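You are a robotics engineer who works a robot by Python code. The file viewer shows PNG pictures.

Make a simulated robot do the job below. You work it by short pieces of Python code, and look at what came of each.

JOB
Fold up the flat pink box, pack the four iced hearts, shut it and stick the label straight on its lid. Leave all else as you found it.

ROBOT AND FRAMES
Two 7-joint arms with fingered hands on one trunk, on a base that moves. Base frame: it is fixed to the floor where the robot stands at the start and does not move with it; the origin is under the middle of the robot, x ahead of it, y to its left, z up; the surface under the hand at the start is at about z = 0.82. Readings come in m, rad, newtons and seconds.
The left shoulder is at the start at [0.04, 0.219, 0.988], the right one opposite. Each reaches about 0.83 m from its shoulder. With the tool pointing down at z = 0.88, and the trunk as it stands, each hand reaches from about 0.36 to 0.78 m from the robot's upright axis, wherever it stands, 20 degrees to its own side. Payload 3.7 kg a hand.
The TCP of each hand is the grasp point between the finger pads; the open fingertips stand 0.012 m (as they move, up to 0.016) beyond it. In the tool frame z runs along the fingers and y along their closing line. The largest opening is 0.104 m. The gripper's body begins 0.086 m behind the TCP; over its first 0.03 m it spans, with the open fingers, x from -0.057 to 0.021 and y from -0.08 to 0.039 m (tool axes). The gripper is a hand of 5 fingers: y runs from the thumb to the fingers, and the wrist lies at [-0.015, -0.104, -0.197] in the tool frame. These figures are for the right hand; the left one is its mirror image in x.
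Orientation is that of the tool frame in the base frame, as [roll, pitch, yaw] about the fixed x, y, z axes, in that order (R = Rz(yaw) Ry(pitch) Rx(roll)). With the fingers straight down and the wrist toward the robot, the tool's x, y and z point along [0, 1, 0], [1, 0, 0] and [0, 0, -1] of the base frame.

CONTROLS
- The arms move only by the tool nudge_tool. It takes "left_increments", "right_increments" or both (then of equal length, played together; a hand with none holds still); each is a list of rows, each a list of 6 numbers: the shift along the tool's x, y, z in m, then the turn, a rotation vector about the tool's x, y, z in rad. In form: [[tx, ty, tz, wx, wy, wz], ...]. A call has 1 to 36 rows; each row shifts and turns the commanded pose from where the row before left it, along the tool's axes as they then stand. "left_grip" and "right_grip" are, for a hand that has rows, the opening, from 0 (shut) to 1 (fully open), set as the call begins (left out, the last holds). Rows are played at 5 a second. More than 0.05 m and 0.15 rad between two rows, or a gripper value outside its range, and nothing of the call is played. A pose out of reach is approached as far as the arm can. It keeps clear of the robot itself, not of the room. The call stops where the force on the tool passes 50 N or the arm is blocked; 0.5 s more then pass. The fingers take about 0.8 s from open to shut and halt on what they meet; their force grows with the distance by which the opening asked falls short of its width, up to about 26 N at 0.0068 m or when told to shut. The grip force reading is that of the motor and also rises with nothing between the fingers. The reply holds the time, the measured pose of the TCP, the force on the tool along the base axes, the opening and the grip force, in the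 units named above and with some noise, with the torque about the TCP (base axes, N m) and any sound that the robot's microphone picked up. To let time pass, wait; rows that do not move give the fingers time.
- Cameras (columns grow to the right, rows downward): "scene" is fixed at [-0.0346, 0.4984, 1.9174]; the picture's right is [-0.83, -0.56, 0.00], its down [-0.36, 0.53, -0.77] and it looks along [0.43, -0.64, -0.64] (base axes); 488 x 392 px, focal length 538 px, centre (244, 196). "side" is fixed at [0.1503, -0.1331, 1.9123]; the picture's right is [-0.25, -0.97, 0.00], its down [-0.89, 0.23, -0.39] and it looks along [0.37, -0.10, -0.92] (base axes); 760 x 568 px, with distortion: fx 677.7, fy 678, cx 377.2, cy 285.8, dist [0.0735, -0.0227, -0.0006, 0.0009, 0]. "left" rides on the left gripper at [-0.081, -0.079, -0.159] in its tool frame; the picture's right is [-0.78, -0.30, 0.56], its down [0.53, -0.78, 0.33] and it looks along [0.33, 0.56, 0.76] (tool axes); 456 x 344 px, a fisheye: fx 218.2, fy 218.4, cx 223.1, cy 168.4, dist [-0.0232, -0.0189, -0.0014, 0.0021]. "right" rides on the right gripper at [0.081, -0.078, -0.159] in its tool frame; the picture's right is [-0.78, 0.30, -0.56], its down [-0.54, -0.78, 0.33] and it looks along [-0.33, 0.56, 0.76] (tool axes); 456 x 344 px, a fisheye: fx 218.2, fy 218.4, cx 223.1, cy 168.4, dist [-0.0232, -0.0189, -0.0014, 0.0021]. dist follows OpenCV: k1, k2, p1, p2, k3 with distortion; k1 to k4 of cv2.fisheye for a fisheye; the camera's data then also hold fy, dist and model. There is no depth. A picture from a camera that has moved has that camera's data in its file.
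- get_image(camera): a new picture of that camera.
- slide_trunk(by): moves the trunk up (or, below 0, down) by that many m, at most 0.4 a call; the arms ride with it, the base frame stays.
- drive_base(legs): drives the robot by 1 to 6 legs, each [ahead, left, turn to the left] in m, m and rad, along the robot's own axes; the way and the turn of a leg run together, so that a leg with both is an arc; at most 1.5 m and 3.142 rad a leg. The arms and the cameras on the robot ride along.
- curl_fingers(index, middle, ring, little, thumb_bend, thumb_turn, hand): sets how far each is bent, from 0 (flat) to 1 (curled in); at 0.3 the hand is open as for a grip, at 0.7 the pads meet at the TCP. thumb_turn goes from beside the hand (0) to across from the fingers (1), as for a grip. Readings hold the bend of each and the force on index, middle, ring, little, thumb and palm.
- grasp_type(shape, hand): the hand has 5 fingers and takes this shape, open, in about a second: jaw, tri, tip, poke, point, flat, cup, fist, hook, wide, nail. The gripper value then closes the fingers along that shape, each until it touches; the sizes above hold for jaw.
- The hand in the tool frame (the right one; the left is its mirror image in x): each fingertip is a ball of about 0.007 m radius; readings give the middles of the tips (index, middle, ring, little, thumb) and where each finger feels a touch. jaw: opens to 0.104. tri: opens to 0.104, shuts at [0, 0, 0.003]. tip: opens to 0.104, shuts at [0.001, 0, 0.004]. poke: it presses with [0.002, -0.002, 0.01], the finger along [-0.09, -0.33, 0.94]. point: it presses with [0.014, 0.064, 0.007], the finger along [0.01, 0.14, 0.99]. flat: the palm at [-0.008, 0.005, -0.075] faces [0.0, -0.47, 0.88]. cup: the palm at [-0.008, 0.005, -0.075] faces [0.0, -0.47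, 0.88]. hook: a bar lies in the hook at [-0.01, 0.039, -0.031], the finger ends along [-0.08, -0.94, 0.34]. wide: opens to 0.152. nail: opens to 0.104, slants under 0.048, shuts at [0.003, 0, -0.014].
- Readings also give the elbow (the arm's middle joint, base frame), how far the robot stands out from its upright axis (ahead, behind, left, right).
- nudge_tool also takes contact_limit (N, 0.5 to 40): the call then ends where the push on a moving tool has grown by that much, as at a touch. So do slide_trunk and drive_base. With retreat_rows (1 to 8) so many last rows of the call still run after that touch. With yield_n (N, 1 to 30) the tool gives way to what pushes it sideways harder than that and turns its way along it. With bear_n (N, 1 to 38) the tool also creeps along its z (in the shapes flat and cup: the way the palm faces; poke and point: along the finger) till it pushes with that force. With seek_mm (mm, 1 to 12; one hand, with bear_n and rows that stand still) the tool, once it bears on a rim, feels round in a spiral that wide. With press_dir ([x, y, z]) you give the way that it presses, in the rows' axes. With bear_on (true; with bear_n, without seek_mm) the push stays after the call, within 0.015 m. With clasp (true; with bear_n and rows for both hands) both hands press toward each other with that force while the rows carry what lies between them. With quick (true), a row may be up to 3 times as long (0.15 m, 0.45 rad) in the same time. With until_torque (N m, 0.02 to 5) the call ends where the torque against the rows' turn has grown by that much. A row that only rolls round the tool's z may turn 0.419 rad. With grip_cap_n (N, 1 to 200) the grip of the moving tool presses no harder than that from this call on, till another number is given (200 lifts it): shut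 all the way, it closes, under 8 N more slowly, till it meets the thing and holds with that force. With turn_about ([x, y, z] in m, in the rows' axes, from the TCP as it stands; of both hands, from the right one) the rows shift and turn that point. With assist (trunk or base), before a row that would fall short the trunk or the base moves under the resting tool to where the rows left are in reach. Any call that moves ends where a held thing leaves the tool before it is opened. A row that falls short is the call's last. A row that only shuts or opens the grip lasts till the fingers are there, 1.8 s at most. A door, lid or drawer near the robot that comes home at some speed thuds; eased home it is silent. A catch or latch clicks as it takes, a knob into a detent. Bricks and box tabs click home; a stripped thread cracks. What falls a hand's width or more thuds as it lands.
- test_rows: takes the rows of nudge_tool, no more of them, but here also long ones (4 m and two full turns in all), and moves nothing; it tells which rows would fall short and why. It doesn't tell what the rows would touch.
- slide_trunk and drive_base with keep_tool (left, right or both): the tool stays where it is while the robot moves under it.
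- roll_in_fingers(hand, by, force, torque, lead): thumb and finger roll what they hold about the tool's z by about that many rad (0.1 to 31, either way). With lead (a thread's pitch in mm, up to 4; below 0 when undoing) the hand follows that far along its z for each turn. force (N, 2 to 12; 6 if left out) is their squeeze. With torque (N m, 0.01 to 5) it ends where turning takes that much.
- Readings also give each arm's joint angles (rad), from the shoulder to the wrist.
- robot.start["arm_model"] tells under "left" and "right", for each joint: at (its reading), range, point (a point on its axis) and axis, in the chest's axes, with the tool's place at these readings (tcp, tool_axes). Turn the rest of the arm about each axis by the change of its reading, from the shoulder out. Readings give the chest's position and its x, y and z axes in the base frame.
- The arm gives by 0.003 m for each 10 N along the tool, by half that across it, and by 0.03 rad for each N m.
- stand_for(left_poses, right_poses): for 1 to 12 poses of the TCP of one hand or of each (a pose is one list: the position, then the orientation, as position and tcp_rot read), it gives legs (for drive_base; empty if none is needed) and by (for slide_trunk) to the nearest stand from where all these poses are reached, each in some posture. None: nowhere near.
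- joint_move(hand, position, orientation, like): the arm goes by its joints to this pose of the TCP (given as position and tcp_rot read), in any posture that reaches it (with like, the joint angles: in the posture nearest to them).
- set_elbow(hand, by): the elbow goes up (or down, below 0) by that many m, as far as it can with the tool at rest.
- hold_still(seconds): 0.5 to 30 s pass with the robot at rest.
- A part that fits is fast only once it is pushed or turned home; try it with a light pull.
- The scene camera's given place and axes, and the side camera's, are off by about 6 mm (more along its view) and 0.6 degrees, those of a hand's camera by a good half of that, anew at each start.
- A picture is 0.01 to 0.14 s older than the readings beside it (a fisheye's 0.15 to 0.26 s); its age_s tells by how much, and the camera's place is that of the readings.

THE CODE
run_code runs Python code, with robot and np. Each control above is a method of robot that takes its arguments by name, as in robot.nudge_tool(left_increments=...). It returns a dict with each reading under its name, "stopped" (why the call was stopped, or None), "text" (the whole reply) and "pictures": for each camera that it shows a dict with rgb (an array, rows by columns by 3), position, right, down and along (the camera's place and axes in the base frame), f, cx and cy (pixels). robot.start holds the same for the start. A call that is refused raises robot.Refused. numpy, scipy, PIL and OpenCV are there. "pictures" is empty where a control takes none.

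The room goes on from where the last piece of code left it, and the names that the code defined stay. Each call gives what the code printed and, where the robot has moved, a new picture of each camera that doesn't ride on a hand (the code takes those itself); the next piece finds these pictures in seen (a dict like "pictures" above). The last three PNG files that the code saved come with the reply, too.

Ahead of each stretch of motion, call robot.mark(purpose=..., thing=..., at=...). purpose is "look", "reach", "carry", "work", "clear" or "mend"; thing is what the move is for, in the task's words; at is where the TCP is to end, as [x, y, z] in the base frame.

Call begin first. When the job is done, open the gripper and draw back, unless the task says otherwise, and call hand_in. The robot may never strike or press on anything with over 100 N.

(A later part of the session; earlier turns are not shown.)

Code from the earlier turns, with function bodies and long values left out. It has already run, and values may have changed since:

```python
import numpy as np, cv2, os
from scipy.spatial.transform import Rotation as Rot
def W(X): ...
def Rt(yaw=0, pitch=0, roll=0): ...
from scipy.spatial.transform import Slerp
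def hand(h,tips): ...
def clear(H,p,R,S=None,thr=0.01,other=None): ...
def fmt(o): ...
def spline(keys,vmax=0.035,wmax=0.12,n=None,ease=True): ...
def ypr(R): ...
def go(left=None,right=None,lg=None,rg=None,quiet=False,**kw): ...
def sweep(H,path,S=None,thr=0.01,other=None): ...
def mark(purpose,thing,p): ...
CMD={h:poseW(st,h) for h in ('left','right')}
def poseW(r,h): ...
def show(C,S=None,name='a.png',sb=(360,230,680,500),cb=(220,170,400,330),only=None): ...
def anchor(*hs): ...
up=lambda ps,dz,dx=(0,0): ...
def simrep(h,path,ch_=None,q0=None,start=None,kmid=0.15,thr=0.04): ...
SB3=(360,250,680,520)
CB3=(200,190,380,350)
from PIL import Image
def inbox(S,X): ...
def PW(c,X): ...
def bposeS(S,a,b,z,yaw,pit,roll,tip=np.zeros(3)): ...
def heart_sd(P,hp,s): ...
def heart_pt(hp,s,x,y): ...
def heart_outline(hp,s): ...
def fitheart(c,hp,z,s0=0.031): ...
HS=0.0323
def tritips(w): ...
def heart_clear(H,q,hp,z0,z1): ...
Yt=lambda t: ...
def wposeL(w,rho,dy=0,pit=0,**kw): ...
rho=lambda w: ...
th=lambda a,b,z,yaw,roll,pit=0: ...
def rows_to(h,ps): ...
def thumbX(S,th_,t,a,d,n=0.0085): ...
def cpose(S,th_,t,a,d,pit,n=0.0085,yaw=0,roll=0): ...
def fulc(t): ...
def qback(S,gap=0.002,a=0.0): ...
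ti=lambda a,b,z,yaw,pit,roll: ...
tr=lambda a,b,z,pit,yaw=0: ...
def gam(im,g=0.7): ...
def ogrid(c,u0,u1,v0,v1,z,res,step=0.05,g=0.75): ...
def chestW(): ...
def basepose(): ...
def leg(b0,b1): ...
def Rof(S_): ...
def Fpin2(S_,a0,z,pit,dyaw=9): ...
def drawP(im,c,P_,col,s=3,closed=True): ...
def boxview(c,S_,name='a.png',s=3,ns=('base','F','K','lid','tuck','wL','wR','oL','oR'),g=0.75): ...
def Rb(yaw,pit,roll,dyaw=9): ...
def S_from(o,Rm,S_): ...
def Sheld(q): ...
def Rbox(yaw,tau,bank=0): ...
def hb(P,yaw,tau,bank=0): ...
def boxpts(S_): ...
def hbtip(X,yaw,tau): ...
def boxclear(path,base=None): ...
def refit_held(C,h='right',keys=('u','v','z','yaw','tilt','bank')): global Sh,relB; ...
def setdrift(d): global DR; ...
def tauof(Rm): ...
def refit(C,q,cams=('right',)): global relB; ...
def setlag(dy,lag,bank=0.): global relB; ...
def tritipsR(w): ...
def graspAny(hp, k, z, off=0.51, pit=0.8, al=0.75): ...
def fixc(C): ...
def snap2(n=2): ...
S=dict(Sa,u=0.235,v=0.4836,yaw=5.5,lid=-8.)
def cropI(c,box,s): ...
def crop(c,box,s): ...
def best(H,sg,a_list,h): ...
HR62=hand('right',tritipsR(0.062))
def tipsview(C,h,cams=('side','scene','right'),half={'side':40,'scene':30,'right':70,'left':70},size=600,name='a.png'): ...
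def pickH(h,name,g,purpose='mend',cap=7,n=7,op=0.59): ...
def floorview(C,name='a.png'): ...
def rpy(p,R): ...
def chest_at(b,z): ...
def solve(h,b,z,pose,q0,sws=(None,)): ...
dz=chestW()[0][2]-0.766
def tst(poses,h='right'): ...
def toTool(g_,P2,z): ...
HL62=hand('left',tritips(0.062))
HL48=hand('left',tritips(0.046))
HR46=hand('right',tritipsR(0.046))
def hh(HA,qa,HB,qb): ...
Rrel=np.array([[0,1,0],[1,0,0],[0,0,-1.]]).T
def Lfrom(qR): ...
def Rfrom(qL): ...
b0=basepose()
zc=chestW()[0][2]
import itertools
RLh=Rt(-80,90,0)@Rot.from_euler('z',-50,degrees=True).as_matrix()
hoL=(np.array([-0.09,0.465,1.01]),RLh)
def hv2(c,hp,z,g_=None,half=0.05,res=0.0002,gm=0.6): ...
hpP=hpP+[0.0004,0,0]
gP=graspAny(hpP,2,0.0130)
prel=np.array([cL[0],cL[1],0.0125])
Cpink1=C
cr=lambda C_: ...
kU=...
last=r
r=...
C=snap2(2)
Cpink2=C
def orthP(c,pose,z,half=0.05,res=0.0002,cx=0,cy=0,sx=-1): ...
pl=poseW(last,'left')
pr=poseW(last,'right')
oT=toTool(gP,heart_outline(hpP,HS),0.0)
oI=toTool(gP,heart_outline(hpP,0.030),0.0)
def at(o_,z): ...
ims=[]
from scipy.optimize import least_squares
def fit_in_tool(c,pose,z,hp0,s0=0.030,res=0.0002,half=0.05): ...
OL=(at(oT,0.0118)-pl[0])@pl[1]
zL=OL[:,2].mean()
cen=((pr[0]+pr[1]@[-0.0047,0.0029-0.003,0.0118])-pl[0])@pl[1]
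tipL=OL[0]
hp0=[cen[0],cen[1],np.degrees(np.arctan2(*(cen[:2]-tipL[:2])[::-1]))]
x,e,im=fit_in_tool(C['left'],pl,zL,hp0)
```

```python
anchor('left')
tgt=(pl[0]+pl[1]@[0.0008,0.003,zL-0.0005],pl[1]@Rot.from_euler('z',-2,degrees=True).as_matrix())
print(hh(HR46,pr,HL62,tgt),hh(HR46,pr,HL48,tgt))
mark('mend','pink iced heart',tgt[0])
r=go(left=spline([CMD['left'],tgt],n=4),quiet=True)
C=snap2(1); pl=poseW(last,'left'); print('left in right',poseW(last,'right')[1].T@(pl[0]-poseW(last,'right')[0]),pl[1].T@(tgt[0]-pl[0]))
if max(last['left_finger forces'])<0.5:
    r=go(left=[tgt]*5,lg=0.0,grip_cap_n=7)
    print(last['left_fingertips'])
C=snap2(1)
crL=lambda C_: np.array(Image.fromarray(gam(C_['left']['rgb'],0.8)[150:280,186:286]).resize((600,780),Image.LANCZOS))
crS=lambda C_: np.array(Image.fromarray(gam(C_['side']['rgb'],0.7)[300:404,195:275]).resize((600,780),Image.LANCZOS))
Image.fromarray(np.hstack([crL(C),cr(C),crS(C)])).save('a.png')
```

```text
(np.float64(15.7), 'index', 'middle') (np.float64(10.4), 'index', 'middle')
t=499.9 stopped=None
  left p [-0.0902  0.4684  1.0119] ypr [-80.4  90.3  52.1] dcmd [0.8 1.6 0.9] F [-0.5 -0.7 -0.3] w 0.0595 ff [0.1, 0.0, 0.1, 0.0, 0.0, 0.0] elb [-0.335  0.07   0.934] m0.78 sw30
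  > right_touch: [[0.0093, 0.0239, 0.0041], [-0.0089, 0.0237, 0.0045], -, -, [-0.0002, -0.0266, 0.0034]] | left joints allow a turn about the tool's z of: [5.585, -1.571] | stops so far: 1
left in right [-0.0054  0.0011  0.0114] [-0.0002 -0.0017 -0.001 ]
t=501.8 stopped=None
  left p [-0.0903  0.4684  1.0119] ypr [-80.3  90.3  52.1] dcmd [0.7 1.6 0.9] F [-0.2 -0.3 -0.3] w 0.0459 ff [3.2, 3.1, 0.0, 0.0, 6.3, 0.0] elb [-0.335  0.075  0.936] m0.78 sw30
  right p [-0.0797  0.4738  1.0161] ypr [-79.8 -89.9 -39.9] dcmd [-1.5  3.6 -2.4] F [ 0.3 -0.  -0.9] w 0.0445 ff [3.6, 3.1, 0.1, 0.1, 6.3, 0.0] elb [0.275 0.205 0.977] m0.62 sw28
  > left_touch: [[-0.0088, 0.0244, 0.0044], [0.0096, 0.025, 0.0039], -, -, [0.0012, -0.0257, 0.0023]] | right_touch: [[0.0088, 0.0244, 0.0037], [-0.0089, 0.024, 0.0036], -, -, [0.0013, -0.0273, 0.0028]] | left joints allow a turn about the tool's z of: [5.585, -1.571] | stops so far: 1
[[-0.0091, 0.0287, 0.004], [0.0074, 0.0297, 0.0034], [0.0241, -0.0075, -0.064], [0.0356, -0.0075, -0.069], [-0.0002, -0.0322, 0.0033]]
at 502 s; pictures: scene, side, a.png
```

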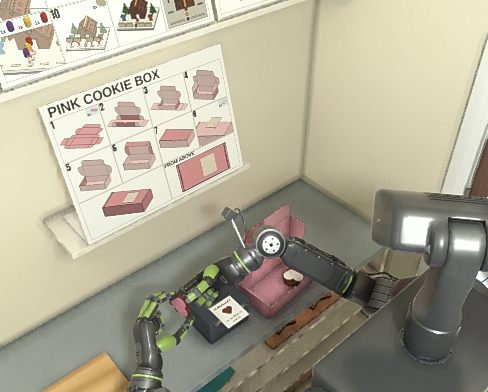

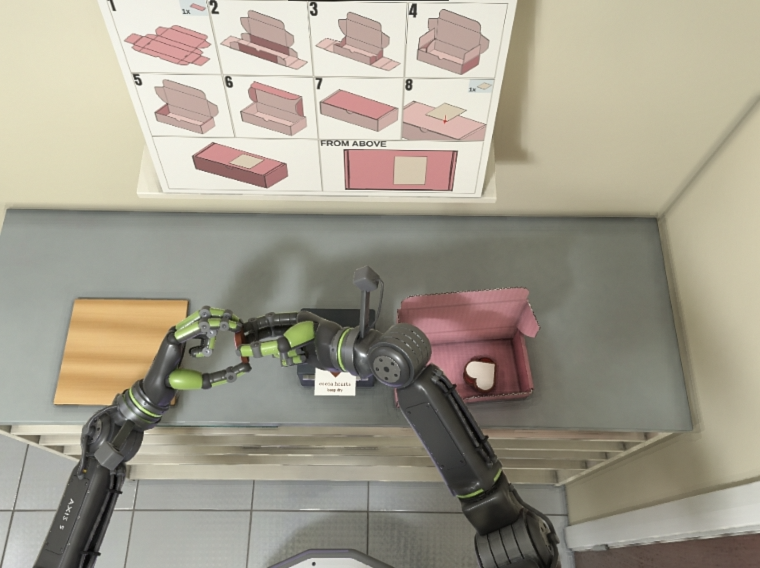

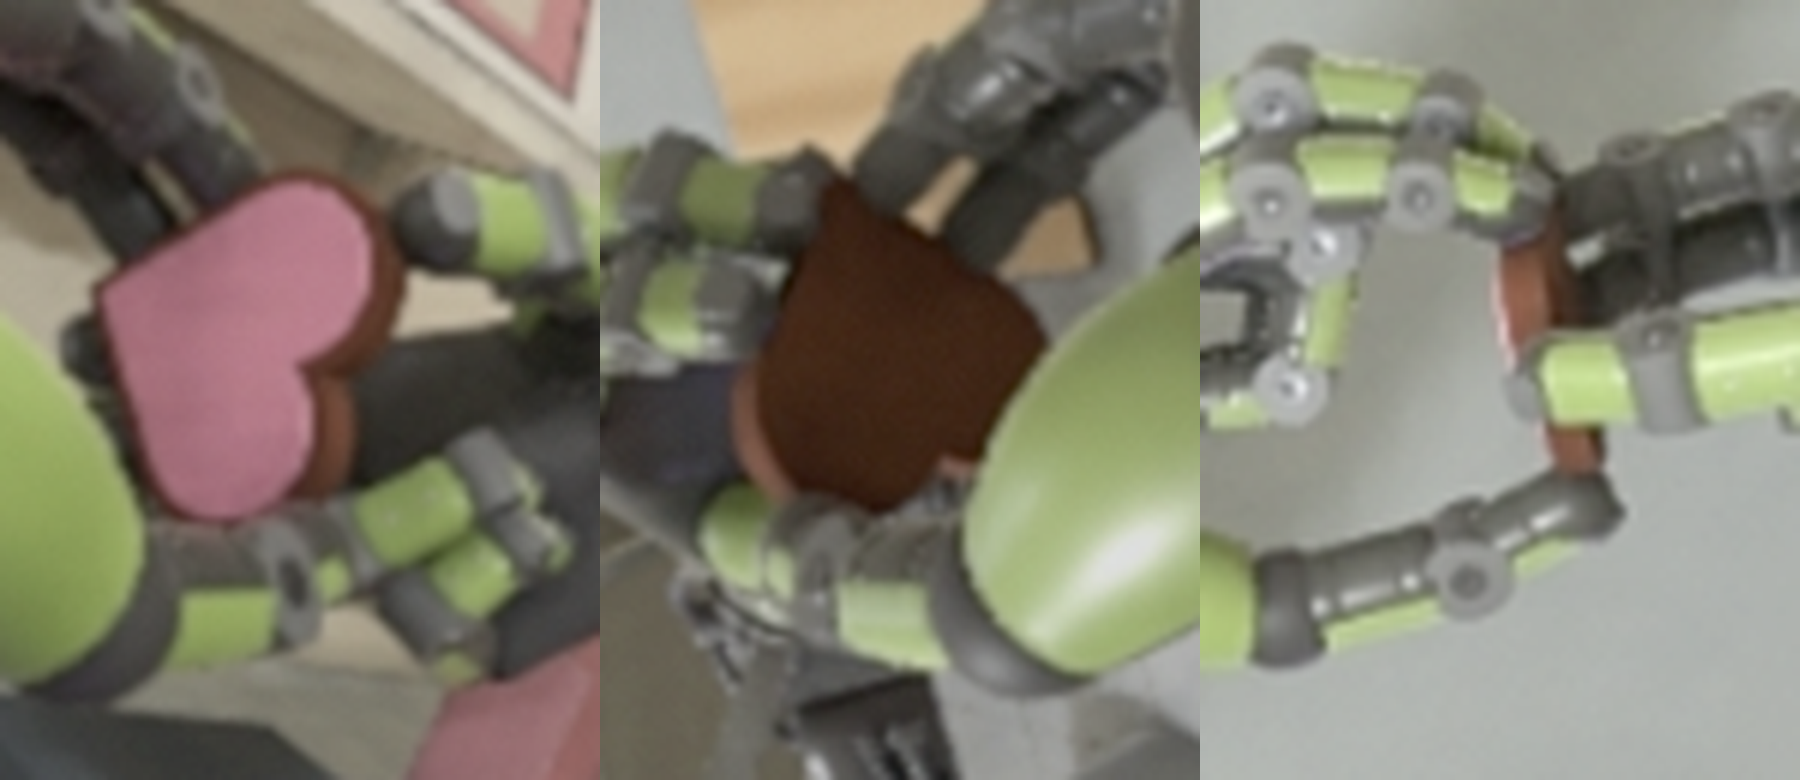

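```python
anchor('left','right')
hR_=np.array([0.2721,0.4764,122.7]); 
xw,e=fitheart(C['side'],[0.272,0.474,215],0.8415); print('white',xw,inbox(S,[xw[0],xw[1],0.84]),e)
HL55=hand('left',tritips(0.056))
for a,b,yw,rl in [(-0.036,-0.010,-70,-4),(-0.036,-0.012,-70,-6),(-0.036,-0.012,-65,-4),(-0.038,-0.012,-65,-6),(-0.034,-0.014,-68,-5),(-0.038,-0.014,-62,-4)]:
    q_=bposeS(S,a,b,0.0144,yw,0.7,rl)
    print(a,b,yw,rl,fmt({k:v for k,v in clear(HL55,*q_,S,thr=0.016).items() if 'base' not in str(k) and 'counter' not in str(k)}),round(heart_clear(HL55,q_,hR_,0.82,0.842)[0],4),round(heart_clear(HL55,q_,xw[:3],0.83,0.842)[0],4))
yelR=(np.array([0.50,0.21,0.085+dz]),Rt(-8,0,20))
r0=CMD['right']; slR=Slerp([0,1],Rot.from_matrix([r0[1],yelR[1]]))
kR=[r0,(r0[0]-0.04*r0[1][:,2],r0[1],0.02),(np.array([0.08,0.37,0.995]),slR(0.08).as_matrix()),(np.array([0.21,0.295,0.87]),slR(0.3).as_matrix()),(np.array([0.37,0.25,0.68]),slR(0.7).as_matrix()),yelR]
pR=spline(kR,vmax=0.045,wmax=0.14); n=len(pR); print(n)
sweep(HR62,pR,S,thr=0.04); oR=simrep('right',pR,thr=0.08)
placeL=bposeS(S,-0.036,-0.012,0.0144,-66,0.7,-5)
l0=CMD['left']; slL=Slerp([0,1],Rot.from_matrix([l0[1],placeL[1]]))
kP=[l0,(np.array([0.0,0.45,0.995]),slL(0.35).as_matrix()),(np.array([0.125,0.432,0.95]),slL(0.88).as_matrix()),up(placeL,0.07,(0,-0.012))]
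pP=[l0]*3+spline(kP,n=n-3); sweep(HL48,pP,S,thr=0.04); oL=simrep('left',pP,thr=0.08)
print([hh(HR62,a,HL48,b)[0] for a,b in zip(pR,pP)])
```

```text
white [  0.2714   0.4724 217.4883   0.03  ] [ 0.0355 -0.0111  0.0194] 0.296347850795328
-0.036 -0.01 -70 -4 F/thumb:14 F/thumb1:12 K/little:15 K/little1:15 eFL/thumb1:14 iL/thumb:14 iL/thumb1:12 lid/little:15 lid/little1:10 lid/palm:11 oL/thumb1:15 sL/thumb:14 sL/thumb1:12 wL/flange:7 wL/palm:4 -0.0031 -0.0025
-0.036 -0.012 -70 -6 F/thumb:11 F/thumb1:9 eFL/thumb1:15 iL/thumb:14 iL/thumb1:12 lid/little1:15 lid/palm:15 oL/thumb1:16 sL/thumb:14 sL/thumb1:12 wL/flange:14 wL/palm:9 -0.0037 -0.0026
-0.036 -0.012 -65 -4 F/thumb:9 F/thumb1:7 eFL/thumb1:16 iL/thumb:15 iL/thumb1:13 lid/little1:12 lid/palm:12 sL/thumb:15 sL/thumb1:13 wL/flange:14 wL/palm:8 -0.0024 -0.002
-0.038 -0.012 -65 -6 F/thumb:8 F/thumb1:6 eFL/thumb1:15 iL/thumb:14 iL/thumb1:12 lid/little1:15 lid/palm:15 oL/thumb1:16 sL/thumb:14 sL/thumb1:12 wL/palm:11 -0.0013 -0.0007
-0.034 -0.014 -68 -5 F/thumb:8 F/thumb1:6 iL/thumb1:14 lid/little1:16 lid/palm:16 sL/thumb1:14 wL/flange:16 wL/palm:11 -0.0048 -0.0036
-0.038 -0.014 -62 -4 F/thumb:5 F/thumb1:3 eFL/thumb1:15 iL/thumb:15 iL/thumb1:13 lid/little1:14 lid/palm:14 sL/thumb:15 sL/thumb1:13 wL/palm:10 -0.0004 0.0001
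23
clear(23 rows): 
right margin 0.41@8 links: wallR:30@12 | end elbow [ 0.337 -0.065  0.947] q [-0.35  0.4   0.13  1.05 -0.12 -0.13  0.27]
clear(23 rows): F/index:39@22 F/thumb:29@22 iL/thumb:37@21 lid/little:39@22 lid/little1:35@22 lid/palm:35@22 oL/thumb:39@21 sL/thumb:37@21 tuck/little1:34@22 tuck/palm:34@22 wL/index:40@17 wL/little:12@20 wL/little1:12@20 wL/middle:24@18 wL/middle1:33@18 wL/palm:39@20 wL/ring:21@19 wL/ring1:21@19
left margin 0.18@22 links: counter:67@2 board:66@2 | end elbow [-0.138  0.255  1.03 ] q [ 0.84 -0.22 -0.99  1.25  0.51 -1.22  0.  ]
[np.float64(20.1), np.float64(29.5), np.float64(45.2), np.float64(59.6), np.float64(68.7), np.float64(89.4), np.float64(112.8), np.float64(135.9), np.float64(161.6), np.float64(189.8), np.float64(219.4), np.float64(247.9), np.float64(243.0), np.float64(238.2), np.float64(235.5), np.float64(237.1), np.float64(244.4), np.float64(258.1), np.float64(277.2), np.float64(301.2), np.float64(329.7), np.float64(358.2), np.float64(369.2)]
at 502 s; pictures: none, as the robot has not moved
```

```python
r=go(right=[r0,r0],rg=0.55,quiet=True); print(last['left_finger forces'],last['left_gripper_width'])
if min(last['left_finger forces'][:2])>1.5 and max(last['right_finger forces'])<0.5:
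    mark('carry','pink iced heart',placeL[0])
    r=go(left=pP,right=pR)
C=snap2(2)
Image.fromarray(boxview(C['left'],S,None)).save('b.png')
show(C,S,'a.png',SB3,CB3)
tipsview(C,'left',cams=('side','scene','left'),name='c.png')
```

```text
t=503.7 stopped=None
  right p [-0.0798  0.4738  1.0161] ypr [-80.1 -90.  -39.8] dcmd [-0.1 -0.   0. ] F [ 0.9 -0.2 -0.6] w 0.0572 ff [0.0, 0.0, 0.0, 0.1, 0.0, 0.0] elb [0.275 0.205 0.977] m0.62 sw28
  > left_touch: [[-0.0092, 0.024, 0.0044], [0.0083, 0.0242, 0.0042], -, -, [0.0023, -0.0262, 0.0031]] | right joints allow a turn about the tool's z of: [1.745, -2.443] | stops so far: 1
[3.0, 3.2, 0.0, 0.0, 6.3, 0.0] 0.0456
t=511.6 stopped=None
  left p [0.201  0.4517 0.9038] ypr [-60.5   0.5  -5. ] dcmd [ 0.7 -1.  -1.2] F [-0.7  0.6  0.4] w 0.045 ff [3.1, 3.4, 0.0, 0.0, 6.5, 0.0] elb [-0.176  0.319  1.142] m0.32 sw82
  right p [0.4992 0.2054 0.5455] ypr [-8.2 -0.3 20.2] dcmd [-0.8 -4.6  1. ] F [0.6 0.6 0.5] w 0.0572 ff [0.0, 0.0, 0.0, 0.0, 0.0, 0.1] elb [ 0.352 -0.068  0.954] m0.78 sw73
  > left_touch: [[-0.0076, 0.0229, 0.0036], [0.0089, 0.025, 0.0042], -, -, [0.0014, -0.0262, 0.0024]] | left joints allow a turn about the tool's z of: [1.047, -1.222] | right joints allow a turn about the tool's z of: [0.698, -2.094] | stops so far: 1
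at 512 s; pictures: scene, side, b.png, a.png, c.png
```

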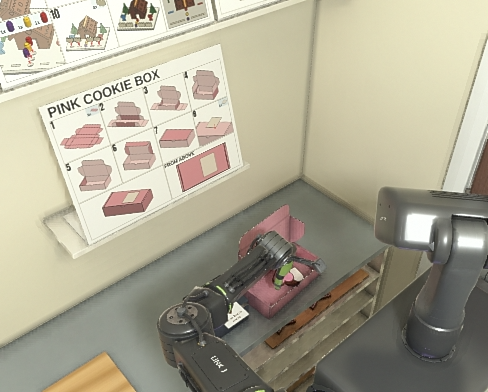

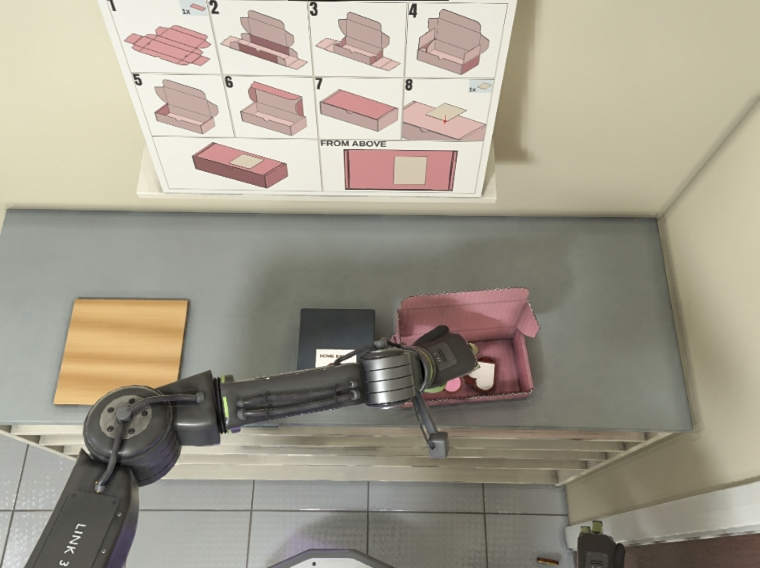

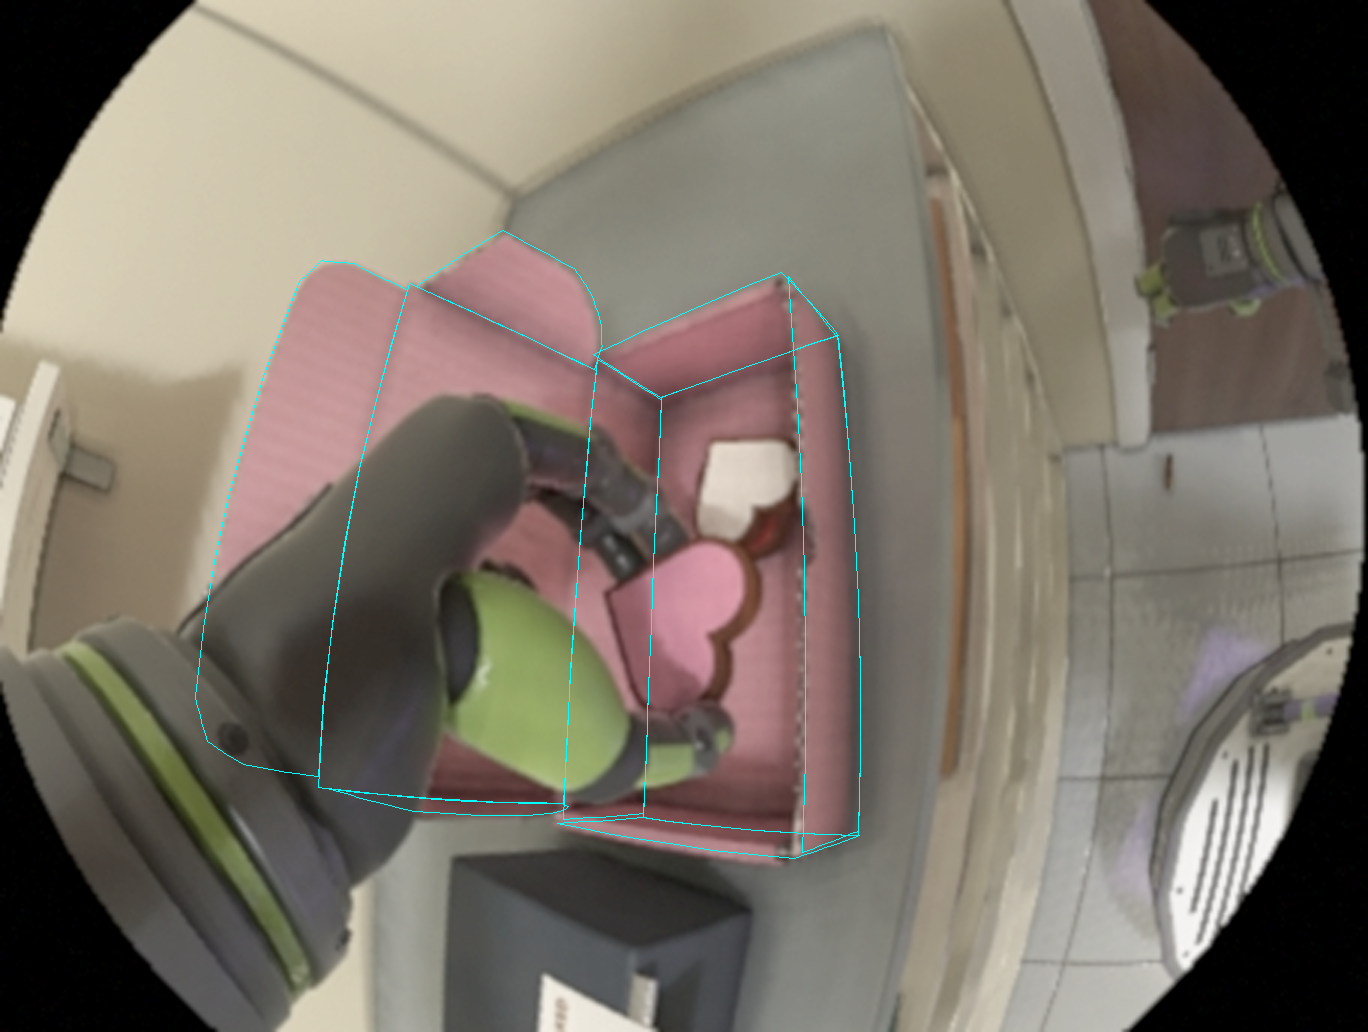

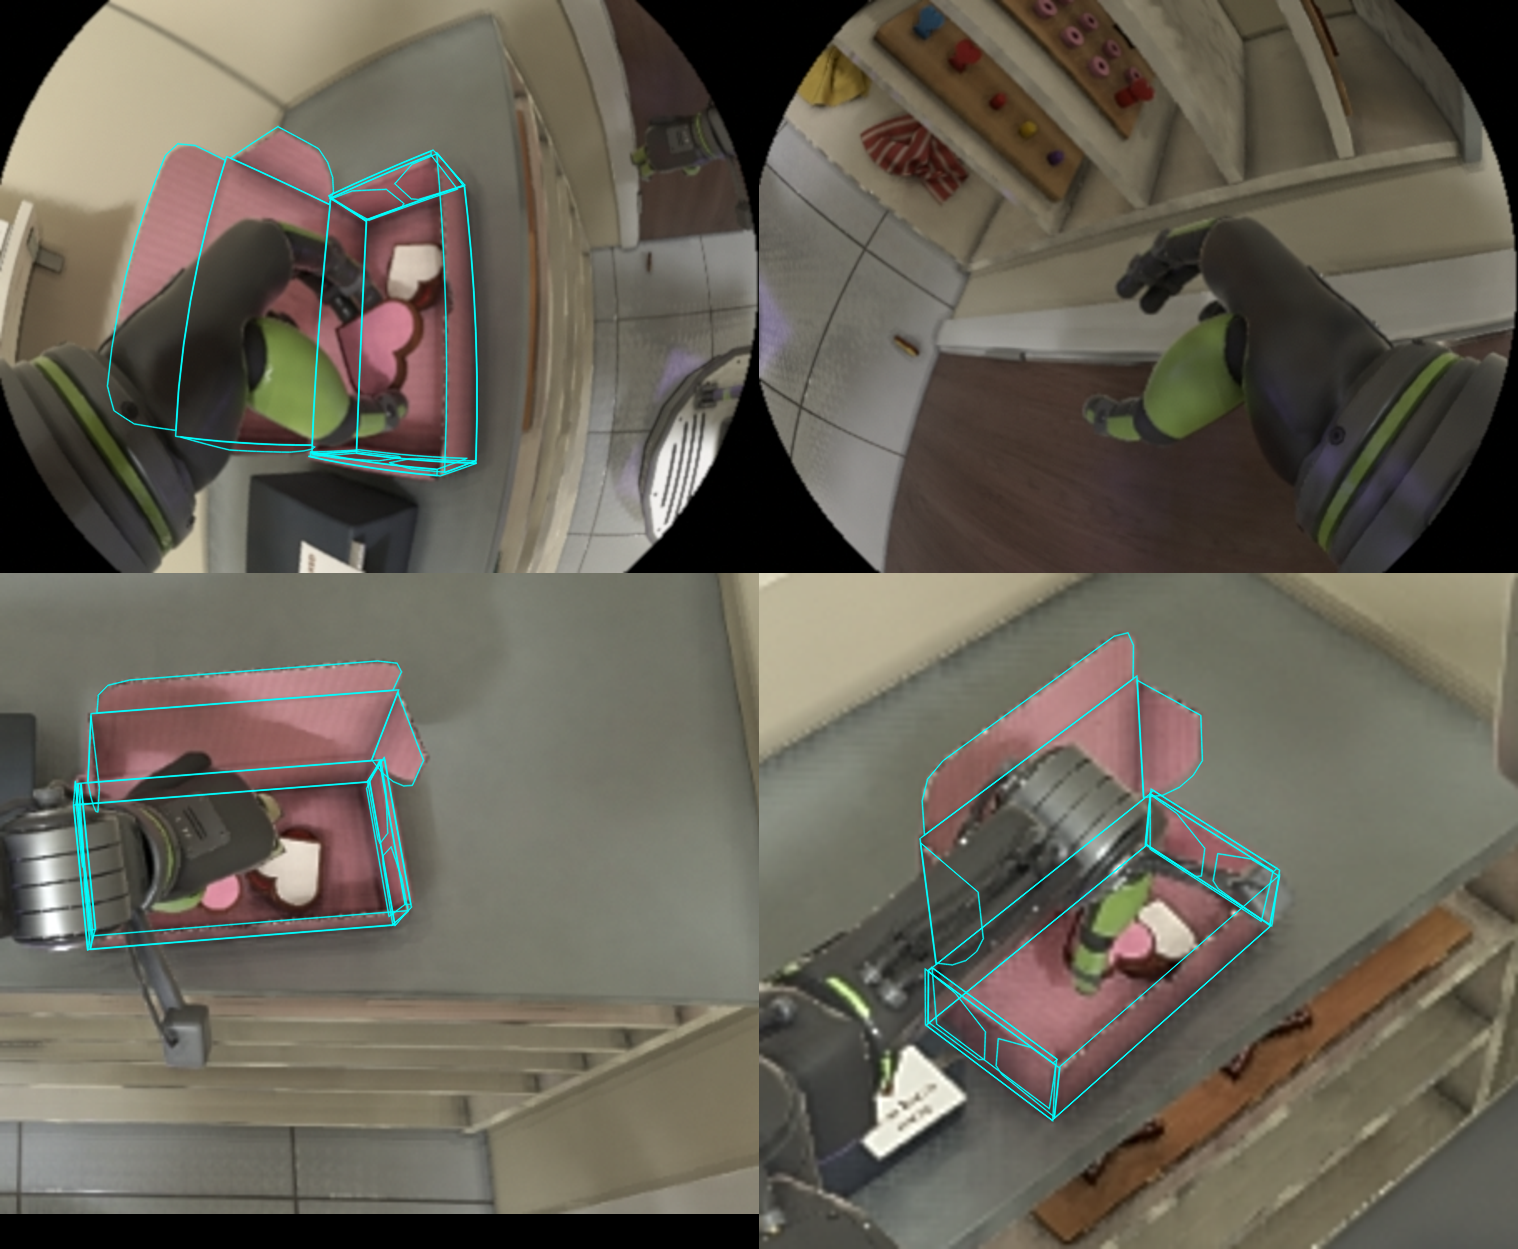

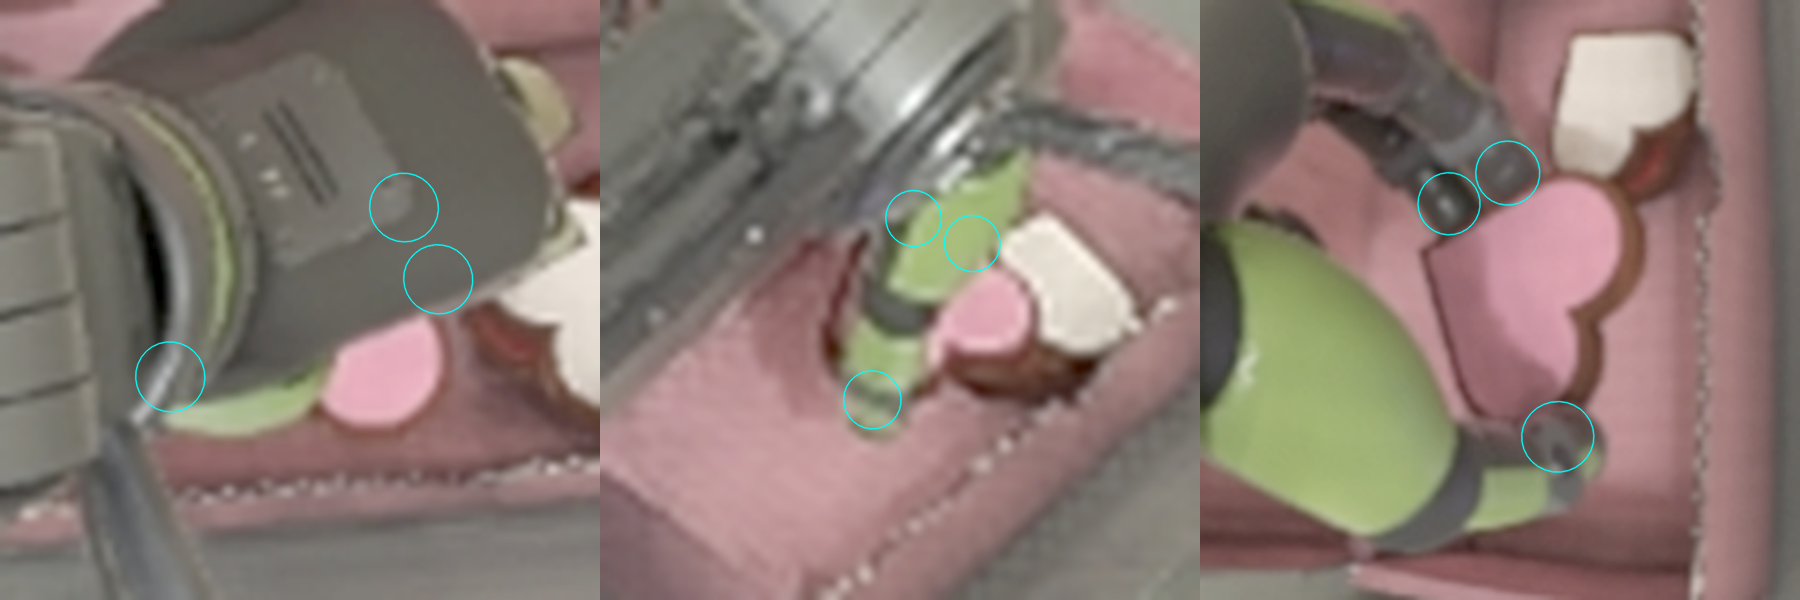

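```python
anchor('left'); pl=poseW(last,'left')
x,e,im=fit_in_tool(C['left'],pl,0.0005,[-0.004,0.002,-135]); print(x,e)
oP=np.c_[heart_outline(x[:3],HS),np.full(30,0.005)]
HL52=hand('left',tritips(0.054))
for a,b,yw,rl in [(-0.040,-0.008,-68,-6),(-0.040,-0.006,-68,-7),(-0.039,-0.006,-70,-8),(-0.039,-0.008,-66,-6)]:
    q_=bposeS(S,a,b,0.0144,yw,0.7,rl); ob=inbox(S,q_[0]+oP@q_[1].T)
    print(a,b,yw,rl,fmt({k:v for k,v in clear(HL52,*q_,S,thr=0.012).items() if 'base' not in str(k) and 'counter' not in str(k)}),round(heart_clear(HL52,q_,hR_,0.82,0.842)[0],4),ob.min(0).round(3),ob.max(0).round(3))
```

```text
[  -0.0064    0.0007 -132.8233    0.0267] 0.3414612788157998
-0.04 -0.008 -68 -6 F/thumb1:12 eFL/thumb1:12 iL/thumb:11 iL/thumb1:9 lid/little1:11 lid/palm:11 sL/thumb:11 sL/thumb1:9 wL/flange:11 wL/palm:5 0.001 [-0.065 -0.038  0.006] [-0.012  0.014  0.011]
-0.04 -0.006 -68 -7 iL/thumb:11 iL/thumb1:9 lid/little1:10 lid/palm:11 sL/thumb:11 sL/thumb1:9 wL/flange:11 wL/palm:5 0.0015 [-0.065 -0.036  0.005] [-0.013  0.016  0.011]
-0.039 -0.006 -70 -8 iL/thumb:12 iL/thumb1:10 lid/little1:12 sL/thumb:12 sL/thumb1:10 wL/flange:12 wL/palm:6 -0.0002 [-0.065 -0.036  0.005] [-0.012  0.015  0.012]
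-0.039 -0.008 -66 -6 F/thumb1:10 iL/thumb1:11 lid/little1:11 lid/palm:11 sL/thumb1:11 wL/palm:6 0.0008 [-0.064 -0.037  0.006] [-0.011  0.014  0.011]
at 512 s; pictures: none, as the robot has not moved
```

```python
placeL=bposeS(S,-0.039,-0.008,0.0144,-67,0.7,-6)
mark('carry','pink iced heart',placeL[0])
r=go(left=spline([CMD['left'],up(placeL,0.04)+(0.015,),up(placeL,0.008)],vmax=0.025),quiet=True)
r=go(left=spline([CMD['left'],up(placeL,-0.002)],n=3,ease=False),contact_limit=1.5)
anchor('left'); qd=CMD['left']
if poseW(last,'left')[0][2]<0.8385:
    mark('clear','pink iced heart',up(qd,0.06)[0])
    r=go(left=[qd,qd],lg=0.52,quiet=True)
C=snap2(2)
Image.fromarray(boxview(C['left'],S,None)).save('b.png')
```

```text
t=513.0 stopped=None
  left p [0.1955 0.4682 0.8424] ypr [-61.3   0.6  -6.1] dcmd [-1.5 -0.1 -0.6] F [-0.6 -0.6  0. ] w 0.045 ff [3.1, 3.4, 0.1, 0.0, 6.5, 0.0] elb [-0.168  0.304  1.101] m0.29 sw78
  > left_touch: [[-0.0081, 0.0242, 0.0046], [0.009, 0.0251, 0.0039], -, -, [0.0023, -0.0259, 0.0027]] | left joints allow a turn about the tool's z of: [0.698, -1.047] | stops so far: 1
t=514.3 stopped=stopped in row 3 (left hand): the force on the tool changed by as much as was asked; the commanded pose now lies on the row's line, as far along as the tool got
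  left p [0.1946 0.4684 0.8357] ypr [-61.2   0.7  -6. ] dcmd [-2.4  0.1  2.7] F [ 0.1 -0.1  1.2] w 0.0445 ff [4.3, 3.3, 0.0, 0.0, 6.5, 0.1] elb [-0.169  0.305  1.098] m0.29 sw77
  right p [0.4993 0.2056 0.5456] ypr [-8.2 -0.3 20.2] dcmd [-0.7 -4.4  1.1] F [ 0.  -1.2 -0.2] w 0.0572 ff [0.0, 0.0, 0.0, 0.0, 0.0, 0.0] elb [ 0.354 -0.067  0.952] m0.77 sw73
  > left_touch: [[-0.0094, 0.0265, 0.0063], [0.0093, 0.0254, 0.0043], -, -, [0.0021, -0.0264, 0.0033]] | left joints allow a turn about the tool's z of: [0.698, -1.047] | stops so far: 1 | stopped in row 3 (left hand): the force on the tool changed by as much as was asked; the commanded pose now lies on the row's line, as far along as the tool got
t=515.5 stopped=None
  left p [0.1947 0.4694 0.835 ] ypr [-61.2   0.7  -6. ] dcmd [ 0.2  1.  -0.7] F [0.3 0.4 0.7] w 0.0547 ff [0.7, 0.1, 0.1, 0.1, 0.1, 0.0] elb [-0.169  0.305  1.098] m0.29 sw77
  > left_touch: [[-0.0123, 0.0358, 0.0112], -, -, -, -] | left joints allow a turn about the tool's z of: [0.698, -1.047] | stops so far: 1
at 516 s; pictures: scene, side, b.png
```

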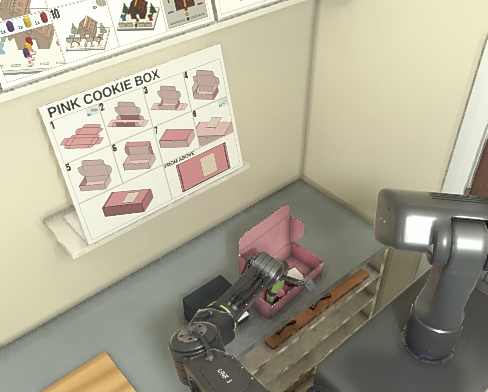

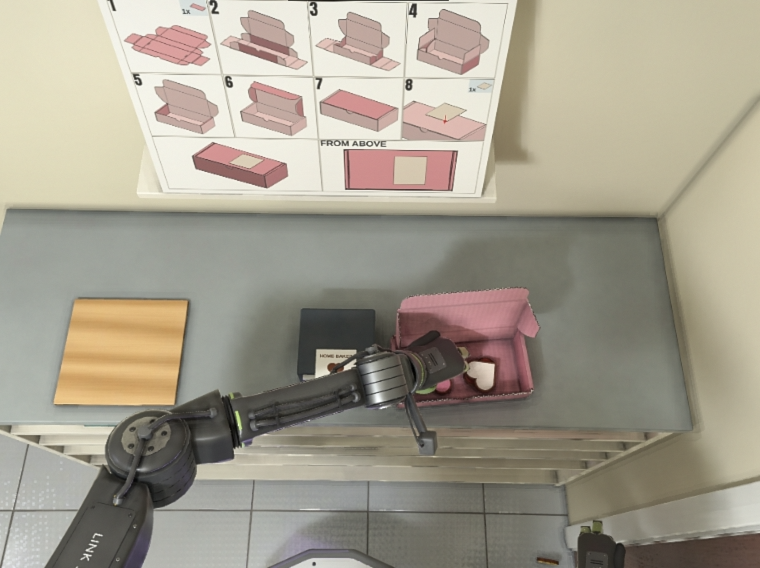

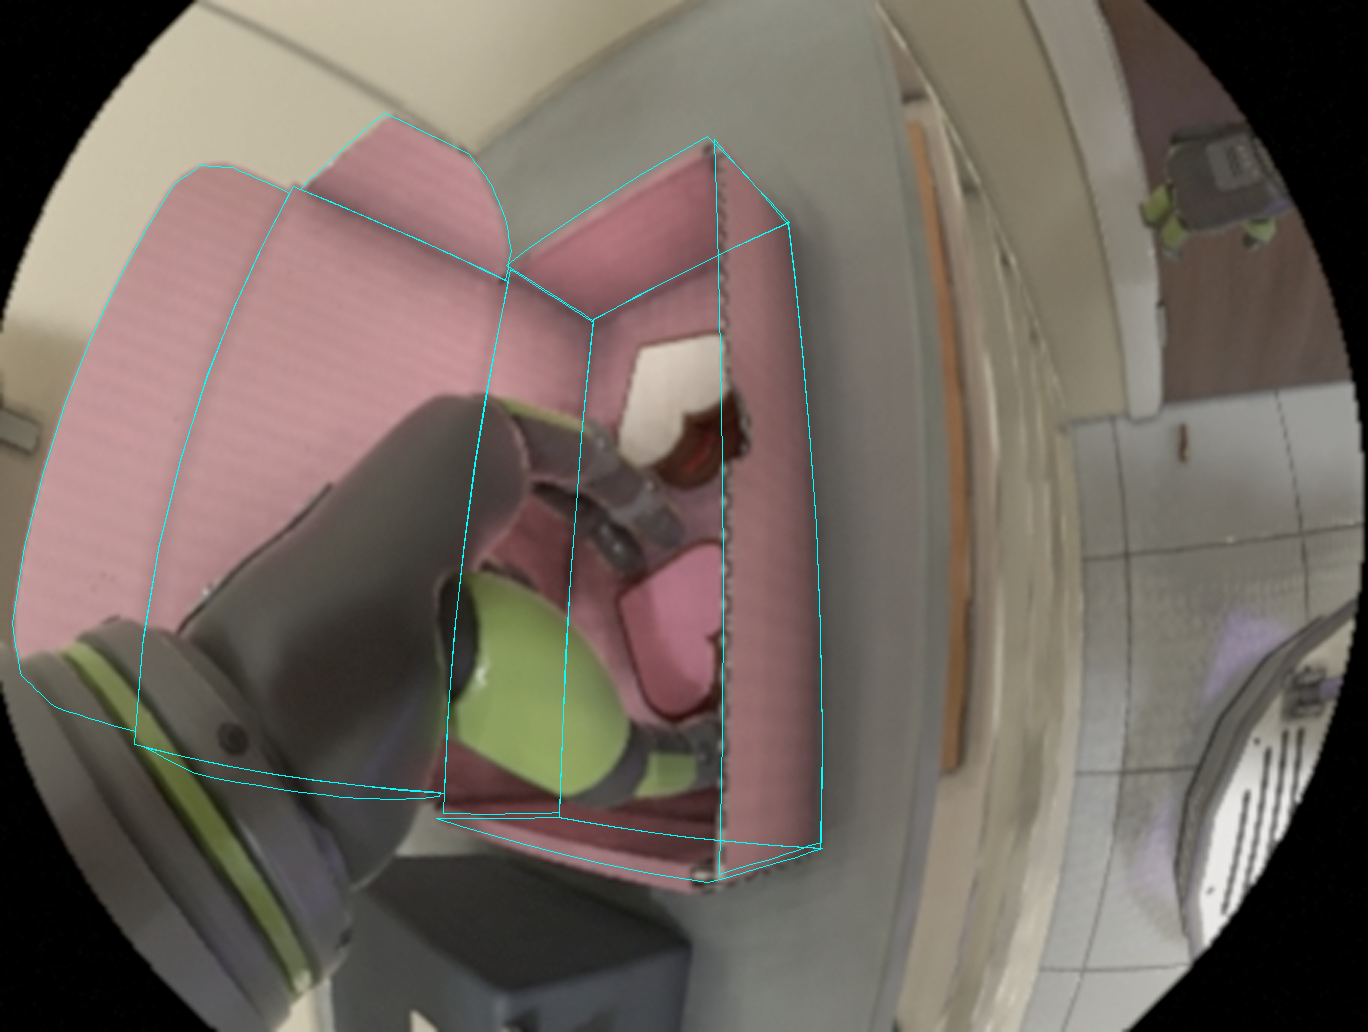

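```python
RrelY=np.array([[0,0,1.],[1,0,0],[0,1,0]]).T   # x_L=z_R, y_L=x_R, z_L=y_R
print(np.linalg.det(RrelY))
HR9=hand('right',tritipsR(0.009)); HR30=hand('right',tritipsR(0.03))
I0=(np.zeros(3),np.eye(3))
for ang in (-45,-20,0,20,45):
    Rr=Rot.from_euler('y',ang,degrees=True).as_matrix()@RrelY
    pr_=np.array([0,-0.0052,0.003])+Rr[:,0]*0.02
    print(ang,hh(HR9,I0,HL62,(pr_,Rr)),hh(HR9,I0,HL48,(pr_,Rr)),hh(HR30,I0,HL48,(pr_,Rr)))
res=[]
for (u,v),z,yw,pt,rl in itertools.product([(0.0,0.47),(0.12,0.44),(-0.08,0.48)],(0.98,1.02),(-90,-70,-50,-30),(0,30,60,90),(-60,-30,0,30)):
    RL=Rt(yw,pt,0)@Rot.from_euler('z',rl,degrees=True).as_matrix()
    qL=(np.array([u,v,z]),RL); R_=RL@RrelY.T; qR=(qL[0]-R_@[0,-0.0052,0.023],R_)
    cl=min([9]+list(clear(HL62,*qL,S,thr=0.05).values())+list(clear(HR9,*qR,S,thr=0.05).values()))
    if cl<0.025: continue
    a=max(solve('left',b0,zc,qL,[0.4,0.7,-0.9,1.5,0.6,0.0,0.6],(30,60)),key=lambda x:x[1]-100*x[0])
    if a[0]>0.002 or a[1]<0.35: continue
    b_=max(solve('right',b0,zc,qR,[0.6,0.3,-0.6,1.6,0,0,0],(20,50)),key=lambda x:x[1]-100*x[0])
    if b_[0]>0.002: continue
    res.append((min(a[1],b_[1]),(u,v,z),yw,pt,rl,round(cl,3),a[2].round(1),b_[2].round(1),b_[3][3].round(2),b_[3][5].round(2)))
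res.sort(key=lambda x:-x[0])
for x in res[:24]: print(round(x[0],2),*x[1:])
```

```text
1.0
-45 (np.float64(11.1), 'ring1', 'thumb') (np.float64(12.4), 'ring1', 'thumb') (np.float64(12.4), 'ring1', 'thumb')
-20 (np.float64(21.8), 'index', 'index') (np.float64(15.4), 'index', 'index') (np.float64(21.3), 'index', 'index')
0 (np.float64(20.6), 'index', 'index') (np.float64(13.9), 'index', 'index') (np.float64(20.1), 'index', 'index')
20 (np.float64(20.5), 'index', 'index') (np.float64(13.6), 'index', 'index') (np.float64(19.8), 'index', 'index')
45 (np.float64(20.9), 'index', 'index') (np.float64(14.5), 'index', 'index') (np.float64(20.2), 'thumb', 'index1')
0.71 (0.12, 0.44, 1.02) -30 90 30 0.043 [ 0.7  0.3 -1.5  1.6  1.2  0.8 -1.2] [-0.   0.6 -0.6  1.8  0.9  0.6  1.4] [0.39 0.02 0.96] [0.23 0.26 0.9 ]
0.66 (0.12, 0.44, 1.02) -50 90 30 0.046 [ 0.7  0.4 -1.3  1.5  0.6  0.7 -0.4] [-0.2  0.3 -0.5  1.9  1.   0.7  0.9] [ 0.31 -0.02  0.92] [0.16 0.24 0.9 ]
0.57 (-0.08, 0.48, 1.02) -30 90 0 9 [ 0.4  0.6 -1.   1.7  1.   0.9 -0.4] [ 0.2  0.2 -0.8  1.9 -0.6 -0.6  2.4] [0.27 0.09 0.92] [0.06 0.28 1.01]
0.56 (0.12, 0.44, 0.98) -70 60 30 0.036 [ 0.8  0.4 -1.2  1.5 -0.6  0.6  1. ] [ 0.1  0.3 -1.   1.8  1.8  1.4  0.6] [0.29 0.05 0.92] [0.04 0.22 0.92]
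0.55 (0.0, 0.47, 0.98) -30 90 0 0.031 [ 0.5  0.5 -1.3  1.5  1.1  1.1 -0.6] [-0.   0.3 -0.5  2.  -0.5 -0.3  2.3] [0.3  0.03 0.92] [0.14 0.27 0.97]
0.55 (-0.08, 0.48, 1.02) -90 0 -60 9 [ 1.1  0.6 -1.   1.9  0.9 -1.4  0.6] [ 0.7  0.5 -0.9  2.  -2.3  1.   0.1] [0.34 0.22 1.02] [0.1  0.36 1.12]
0.55 (-0.08, 0.48, 1.02) -30 0 0 9 [ 1.1  0.6 -1.   1.9  0.9 -1.4  0.6] [ 0.7  0.5 -0.9  2.  -2.3  1.   0.1] [0.34 0.22 1.02] [0.1  0.36 1.12]
0.55 (-0.08, 0.48, 0.98) -70 0 0 0.05 [ 1.   0.6 -0.9  1.6  1.4 -1.3 -0.4] [ 0.8  0.2 -1.3  2.  -0.  -1.5 -2.1] [0.26 0.24 1.  ] [-0.02  0.27  1.08]
0.54 (-0.08, 0.48, 0.98) -50 0 -30 0.032 [ 1.   0.6 -1.   1.9  0.7 -1.5  0.7] [ 0.7  0.5 -0.9  1.8 -2.   1.  -0.3] [0.34 0.21 1.01] [0.12 0.39 1.08]
0.54 (0.12, 0.44, 1.02) -70 60 30 9 [ 0.9  0.4 -1.1  1.6 -0.7  0.6  1.2] [ 0.1  0.3 -1.   2.   1.8  1.5  0.5] [0.29 0.06 0.92] [0.04 0.22 0.96]
0.54 (-0.08, 0.48, 0.98) -30 0 0 0.034 [ 1.   0.6 -1.   1.9  0.8 -1.4  0.5] [ 0.7  0.5 -1.   1.9 -2.3  0.9  0. ] [0.34 0.21 1.01] [0.1  0.36 1.08]
0.54 (-0.08, 0.48, 0.98) -90 0 -60 0.034 [ 1.   0.6 -1.   1.9  0.8 -1.4  0.5] [ 0.7  0.5 -1.   1.9 -2.3  0.9  0. ] [0.34 0.21 1.01] [0.1  0.36 1.08]
0.53 (0.12, 0.44, 0.98) -50 60 30 0.031 [ 0.7  0.5 -1.2  1.7  0.1  0.   0.3] [ 0.2  0.6 -1.2  2.   1.9  1.3  0.8] [0.39 0.09 0.97] [0.12 0.2  0.92]
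0.53 (-0.08, 0.48, 1.02) -50 90 30 0.027 [ 0.5  0.7 -0.8  1.5  0.   1.   0.3] [ 0.6  0.1 -1.5  1.4  1.7  1.4  0.6] [0.24 0.2  0.96] [-0.04  0.28  0.9 ]
0.52 (0.0, 0.47, 1.02) -70 90 0 0.032 [ 0.6  0.5 -1.   1.3  0.3  1.   0.6] [ 0.3  0.1 -1.1  1.9  1.9  1.5 -0.4] [0.24 0.11 0.92] [-0.02  0.23  1.01]
0.52 (-0.08, 0.48, 0.98) -30 30 30 0.027 [ 0.6  0.8 -0.8  2.   1.  -0.7 -0.2] [ 0.6  0.3 -1.4  1.9 -0.5 -1.2 -2.3] [0.29 0.2  0.98] [0.   0.25 1.  ]
0.5 (0.0, 0.47, 0.98) -70 60 0 0.033 [ 0.6  0.6 -0.9  1.6 -0.4  0.5  1.3] [ 0.3  0.1 -1.   1.9  2.2  1.5  0. ] [0.24 0.11 0.92] [-0.01  0.23  1.02]
0.5 (-0.08, 0.48, 0.98) -30 90 -30 9 [ 0.4  0.6 -1.2  1.6  1.4  1.2 -0.3] [ 0.3  0.1 -0.8  2.  -0.2 -1.1  1.8] [0.24 0.14 0.93] [0.04 0.29 1.08]
0.49 (-0.08, 0.48, 1.02) -30 60 30 0.033 [ 0.1  0.4 -0.3  2.   1.3 -0.5 -1.2] [ 0.6  0.3 -1.4  1.8  2.2  1.1  0.7] [0.29 0.19 0.97] [0.   0.26 0.96]
0.48 (-0.08, 0.48, 1.02) -30 30 30 9 [ 0.7  0.8 -0.8  2.   1.  -0.8 -0.2] [ 0.7  0.3 -1.3  2.  -0.4 -1.3 -2.4] [0.29 0.22 0.99] [0.   0.25 1.04]
0.47 (-0.08, 0.48, 1.02) -50 0 -30 9 [ 1.1  0.5 -1.   1.9  0.8 -1.5  0.7] [ 0.8  0.5 -0.9  1.9 -2.   1.  -0.2] [0.35 0.23 1.02] [0.12 0.39 1.12]
0.46 (0.12, 0.44, 0.98) -70 30 -60 0.027 [ 1.   0.3 -1.3  1.9  0.2 -1.2  1.5] [ 0.5  0.8 -0.4  2.   1.1 -1.5  2.4] [0.43 0.15 1.03] [0.26 0.36 1.16]
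0.45 (0.12, 0.44, 0.98) -30 90 0 0.037 [ 0.7  0.2 -1.6  1.4  1.4  1.2 -0.9] [-0.3  0.2 -0.   2.1  1.2 -0.4  0.6] [ 0.29 -0.05  0.92] [0.26 0.24 0.97]
0.45 (-0.08, 0.48, 1.02) -70 0 0 9 [ 1.1  0.6 -0.9  1.7  1.4 -1.3 -0.3] [ 0.8  0.2 -1.2  2.   0.1 -1.6 -2.1] [0.26 0.25 1.02] [-0.02  0.27  1.12]
at 516 s; pictures: none, as the robot has not moved
```

```python
RLy=Rt(-45,75,0)@Rot.from_euler('z',10,degrees=True).as_matrix()
waitL=(np.array([-0.10,0.285,0.97]),RLy)
qd=CMD['left']; slL=Slerp([0,1],Rot.from_matrix([qd[1],RLy]))
kL=[qd,up(qd,0.058)+(0.015,),(np.array([0.175,0.425,0.925]),slL(0.1).as_matrix()),(np.array([0.05,0.35,0.955]),slL(0.55).as_matrix()),waitL]
pL=spline(kL,vmax=0.04,wmax=0.14); print(len(pL))
sweep(HL52,pL[2:],S,thr=0.03); oL=simrep('left',pL,thr=0.08)
print('down: left',fmt(clear(HL62,waitL[0]-[0,0,0.3],waitL[1],None,thr=0.09)),'| right',fmt(clear(HR62,CMD['right'][0]-[0,0,0.46],CMD['right'][1],None,thr=0.09)))
```

```text
15
clear(13 rows): F/thumb:22@0 K/middle:26@0 eFL/thumb:22@0 iL/thumb:19@0 lid/little:18@0 lid/little1:15@0 lid/middle:23@0 lid/middle1:23@0 lid/palm:15@0 lid/ring:25@0 lid/ring1:25@0 oL/thumb:22@0 sL/thumb:19@0 tuck/little1:18@1 tuck/palm:18@1 wL/flange:27@0 wL/little:26@0 wL/palm:13@0
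left margin 0.17@3 links:  | end elbow [-0.455 -0.055  1.024] q [-0.45  0.85 -0.45  2.12  0.21  0.68  0.07]
down: left counter/middle:90 | right floor/index:71 floor/middle:77 floor/thumb:75 frame/index:75 frame/index1:84 frame/little:48 frame/little1:48 frame/middle:59 frame/middle1:65 frame/palm:51 frame/ring:54 frame/ring1:54 wallR/little:65 wallR/little1:65 wallR/middle:77 wallR/middle1:83 wallR/palm:69 wallR/ring:72 wallR/ring1:72
at 516 s; pictures: none, as the robot has not moved
```

```python
mark('clear','pink iced heart',waitL[0])
r=go(left=pL,right=[CMD['right']]*len(pL),rg=0.36)
C=snap2(1); show(C,S,'c.png',SB3,CB3)
if r['stopped'] is None:
    mark('mend','yellow iced heart',[0.50,0.21,0.085])
    r=robot.slide_trunk(by=-0.4); last=r; print(r['stopped'],poseW(last,'right')[0])
    if r['stopped'] is None:
        r=robot.slide_trunk(by=max(-0.06,last['trunk travel left (down, up)'][0]+0.002)); last=r
        print(r['stopped'],poseW(last,'right')[0],last['trunk travel left (down, up)'],chestW()[0])
anchor('left','right')
C=snap2(2)
print(ypr(poseW(last,'right')[1]),W(last['right_elbow']),last['right_joint angles'])
Image.fromarray(gam(C['right']['rgb'],0.7)).resize((1368,1032),Image.LANCZOS).save('b.png')
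```

```text
t=520.1 stopped=None
  left p [-0.1003  0.2873  0.9698] ypr [-48.1  74.6  -9.8] dcmd [-0.3  2.3 -0.2] F [-0.5  0.5 -0.7] w 0.054 ff [0.0, 0.0, 0.0, 0.0, 0.1, 0.1] elb [-0.323 -0.131  0.966] m0.41 sw36
  right p [0.5    0.2037 0.545 ] ypr [-8.3 -0.1 20.2] dcmd [-0.  -6.3  0.5] F [-0.7  0.   0.5] w 0.0374 ff [0.1, 0.1, 0.0, 0.1, 0.1, 0.1] elb [ 0.349 -0.068  0.951] m0.78 sw73
  > left joints allow a turn about the tool's z of: [2.269, -1.745] | right joints allow a turn about the tool's z of: [0.524, -2.094] | stops so far: 1
None [0.4991 0.2053 0.1456]
None [0.4991 0.2043 0.0865] [-0.003, 0.468] [-0.002  -0.0238  0.7659]
[-8.2753 -0.1485 20.2254] [ 0.351  -0.0657  0.4904] [-0.374, 0.435, 0.061, 1.084, -0.382, -0.169, 0.6]
at 527 s; pictures: scene, side, c.png, b.png
```

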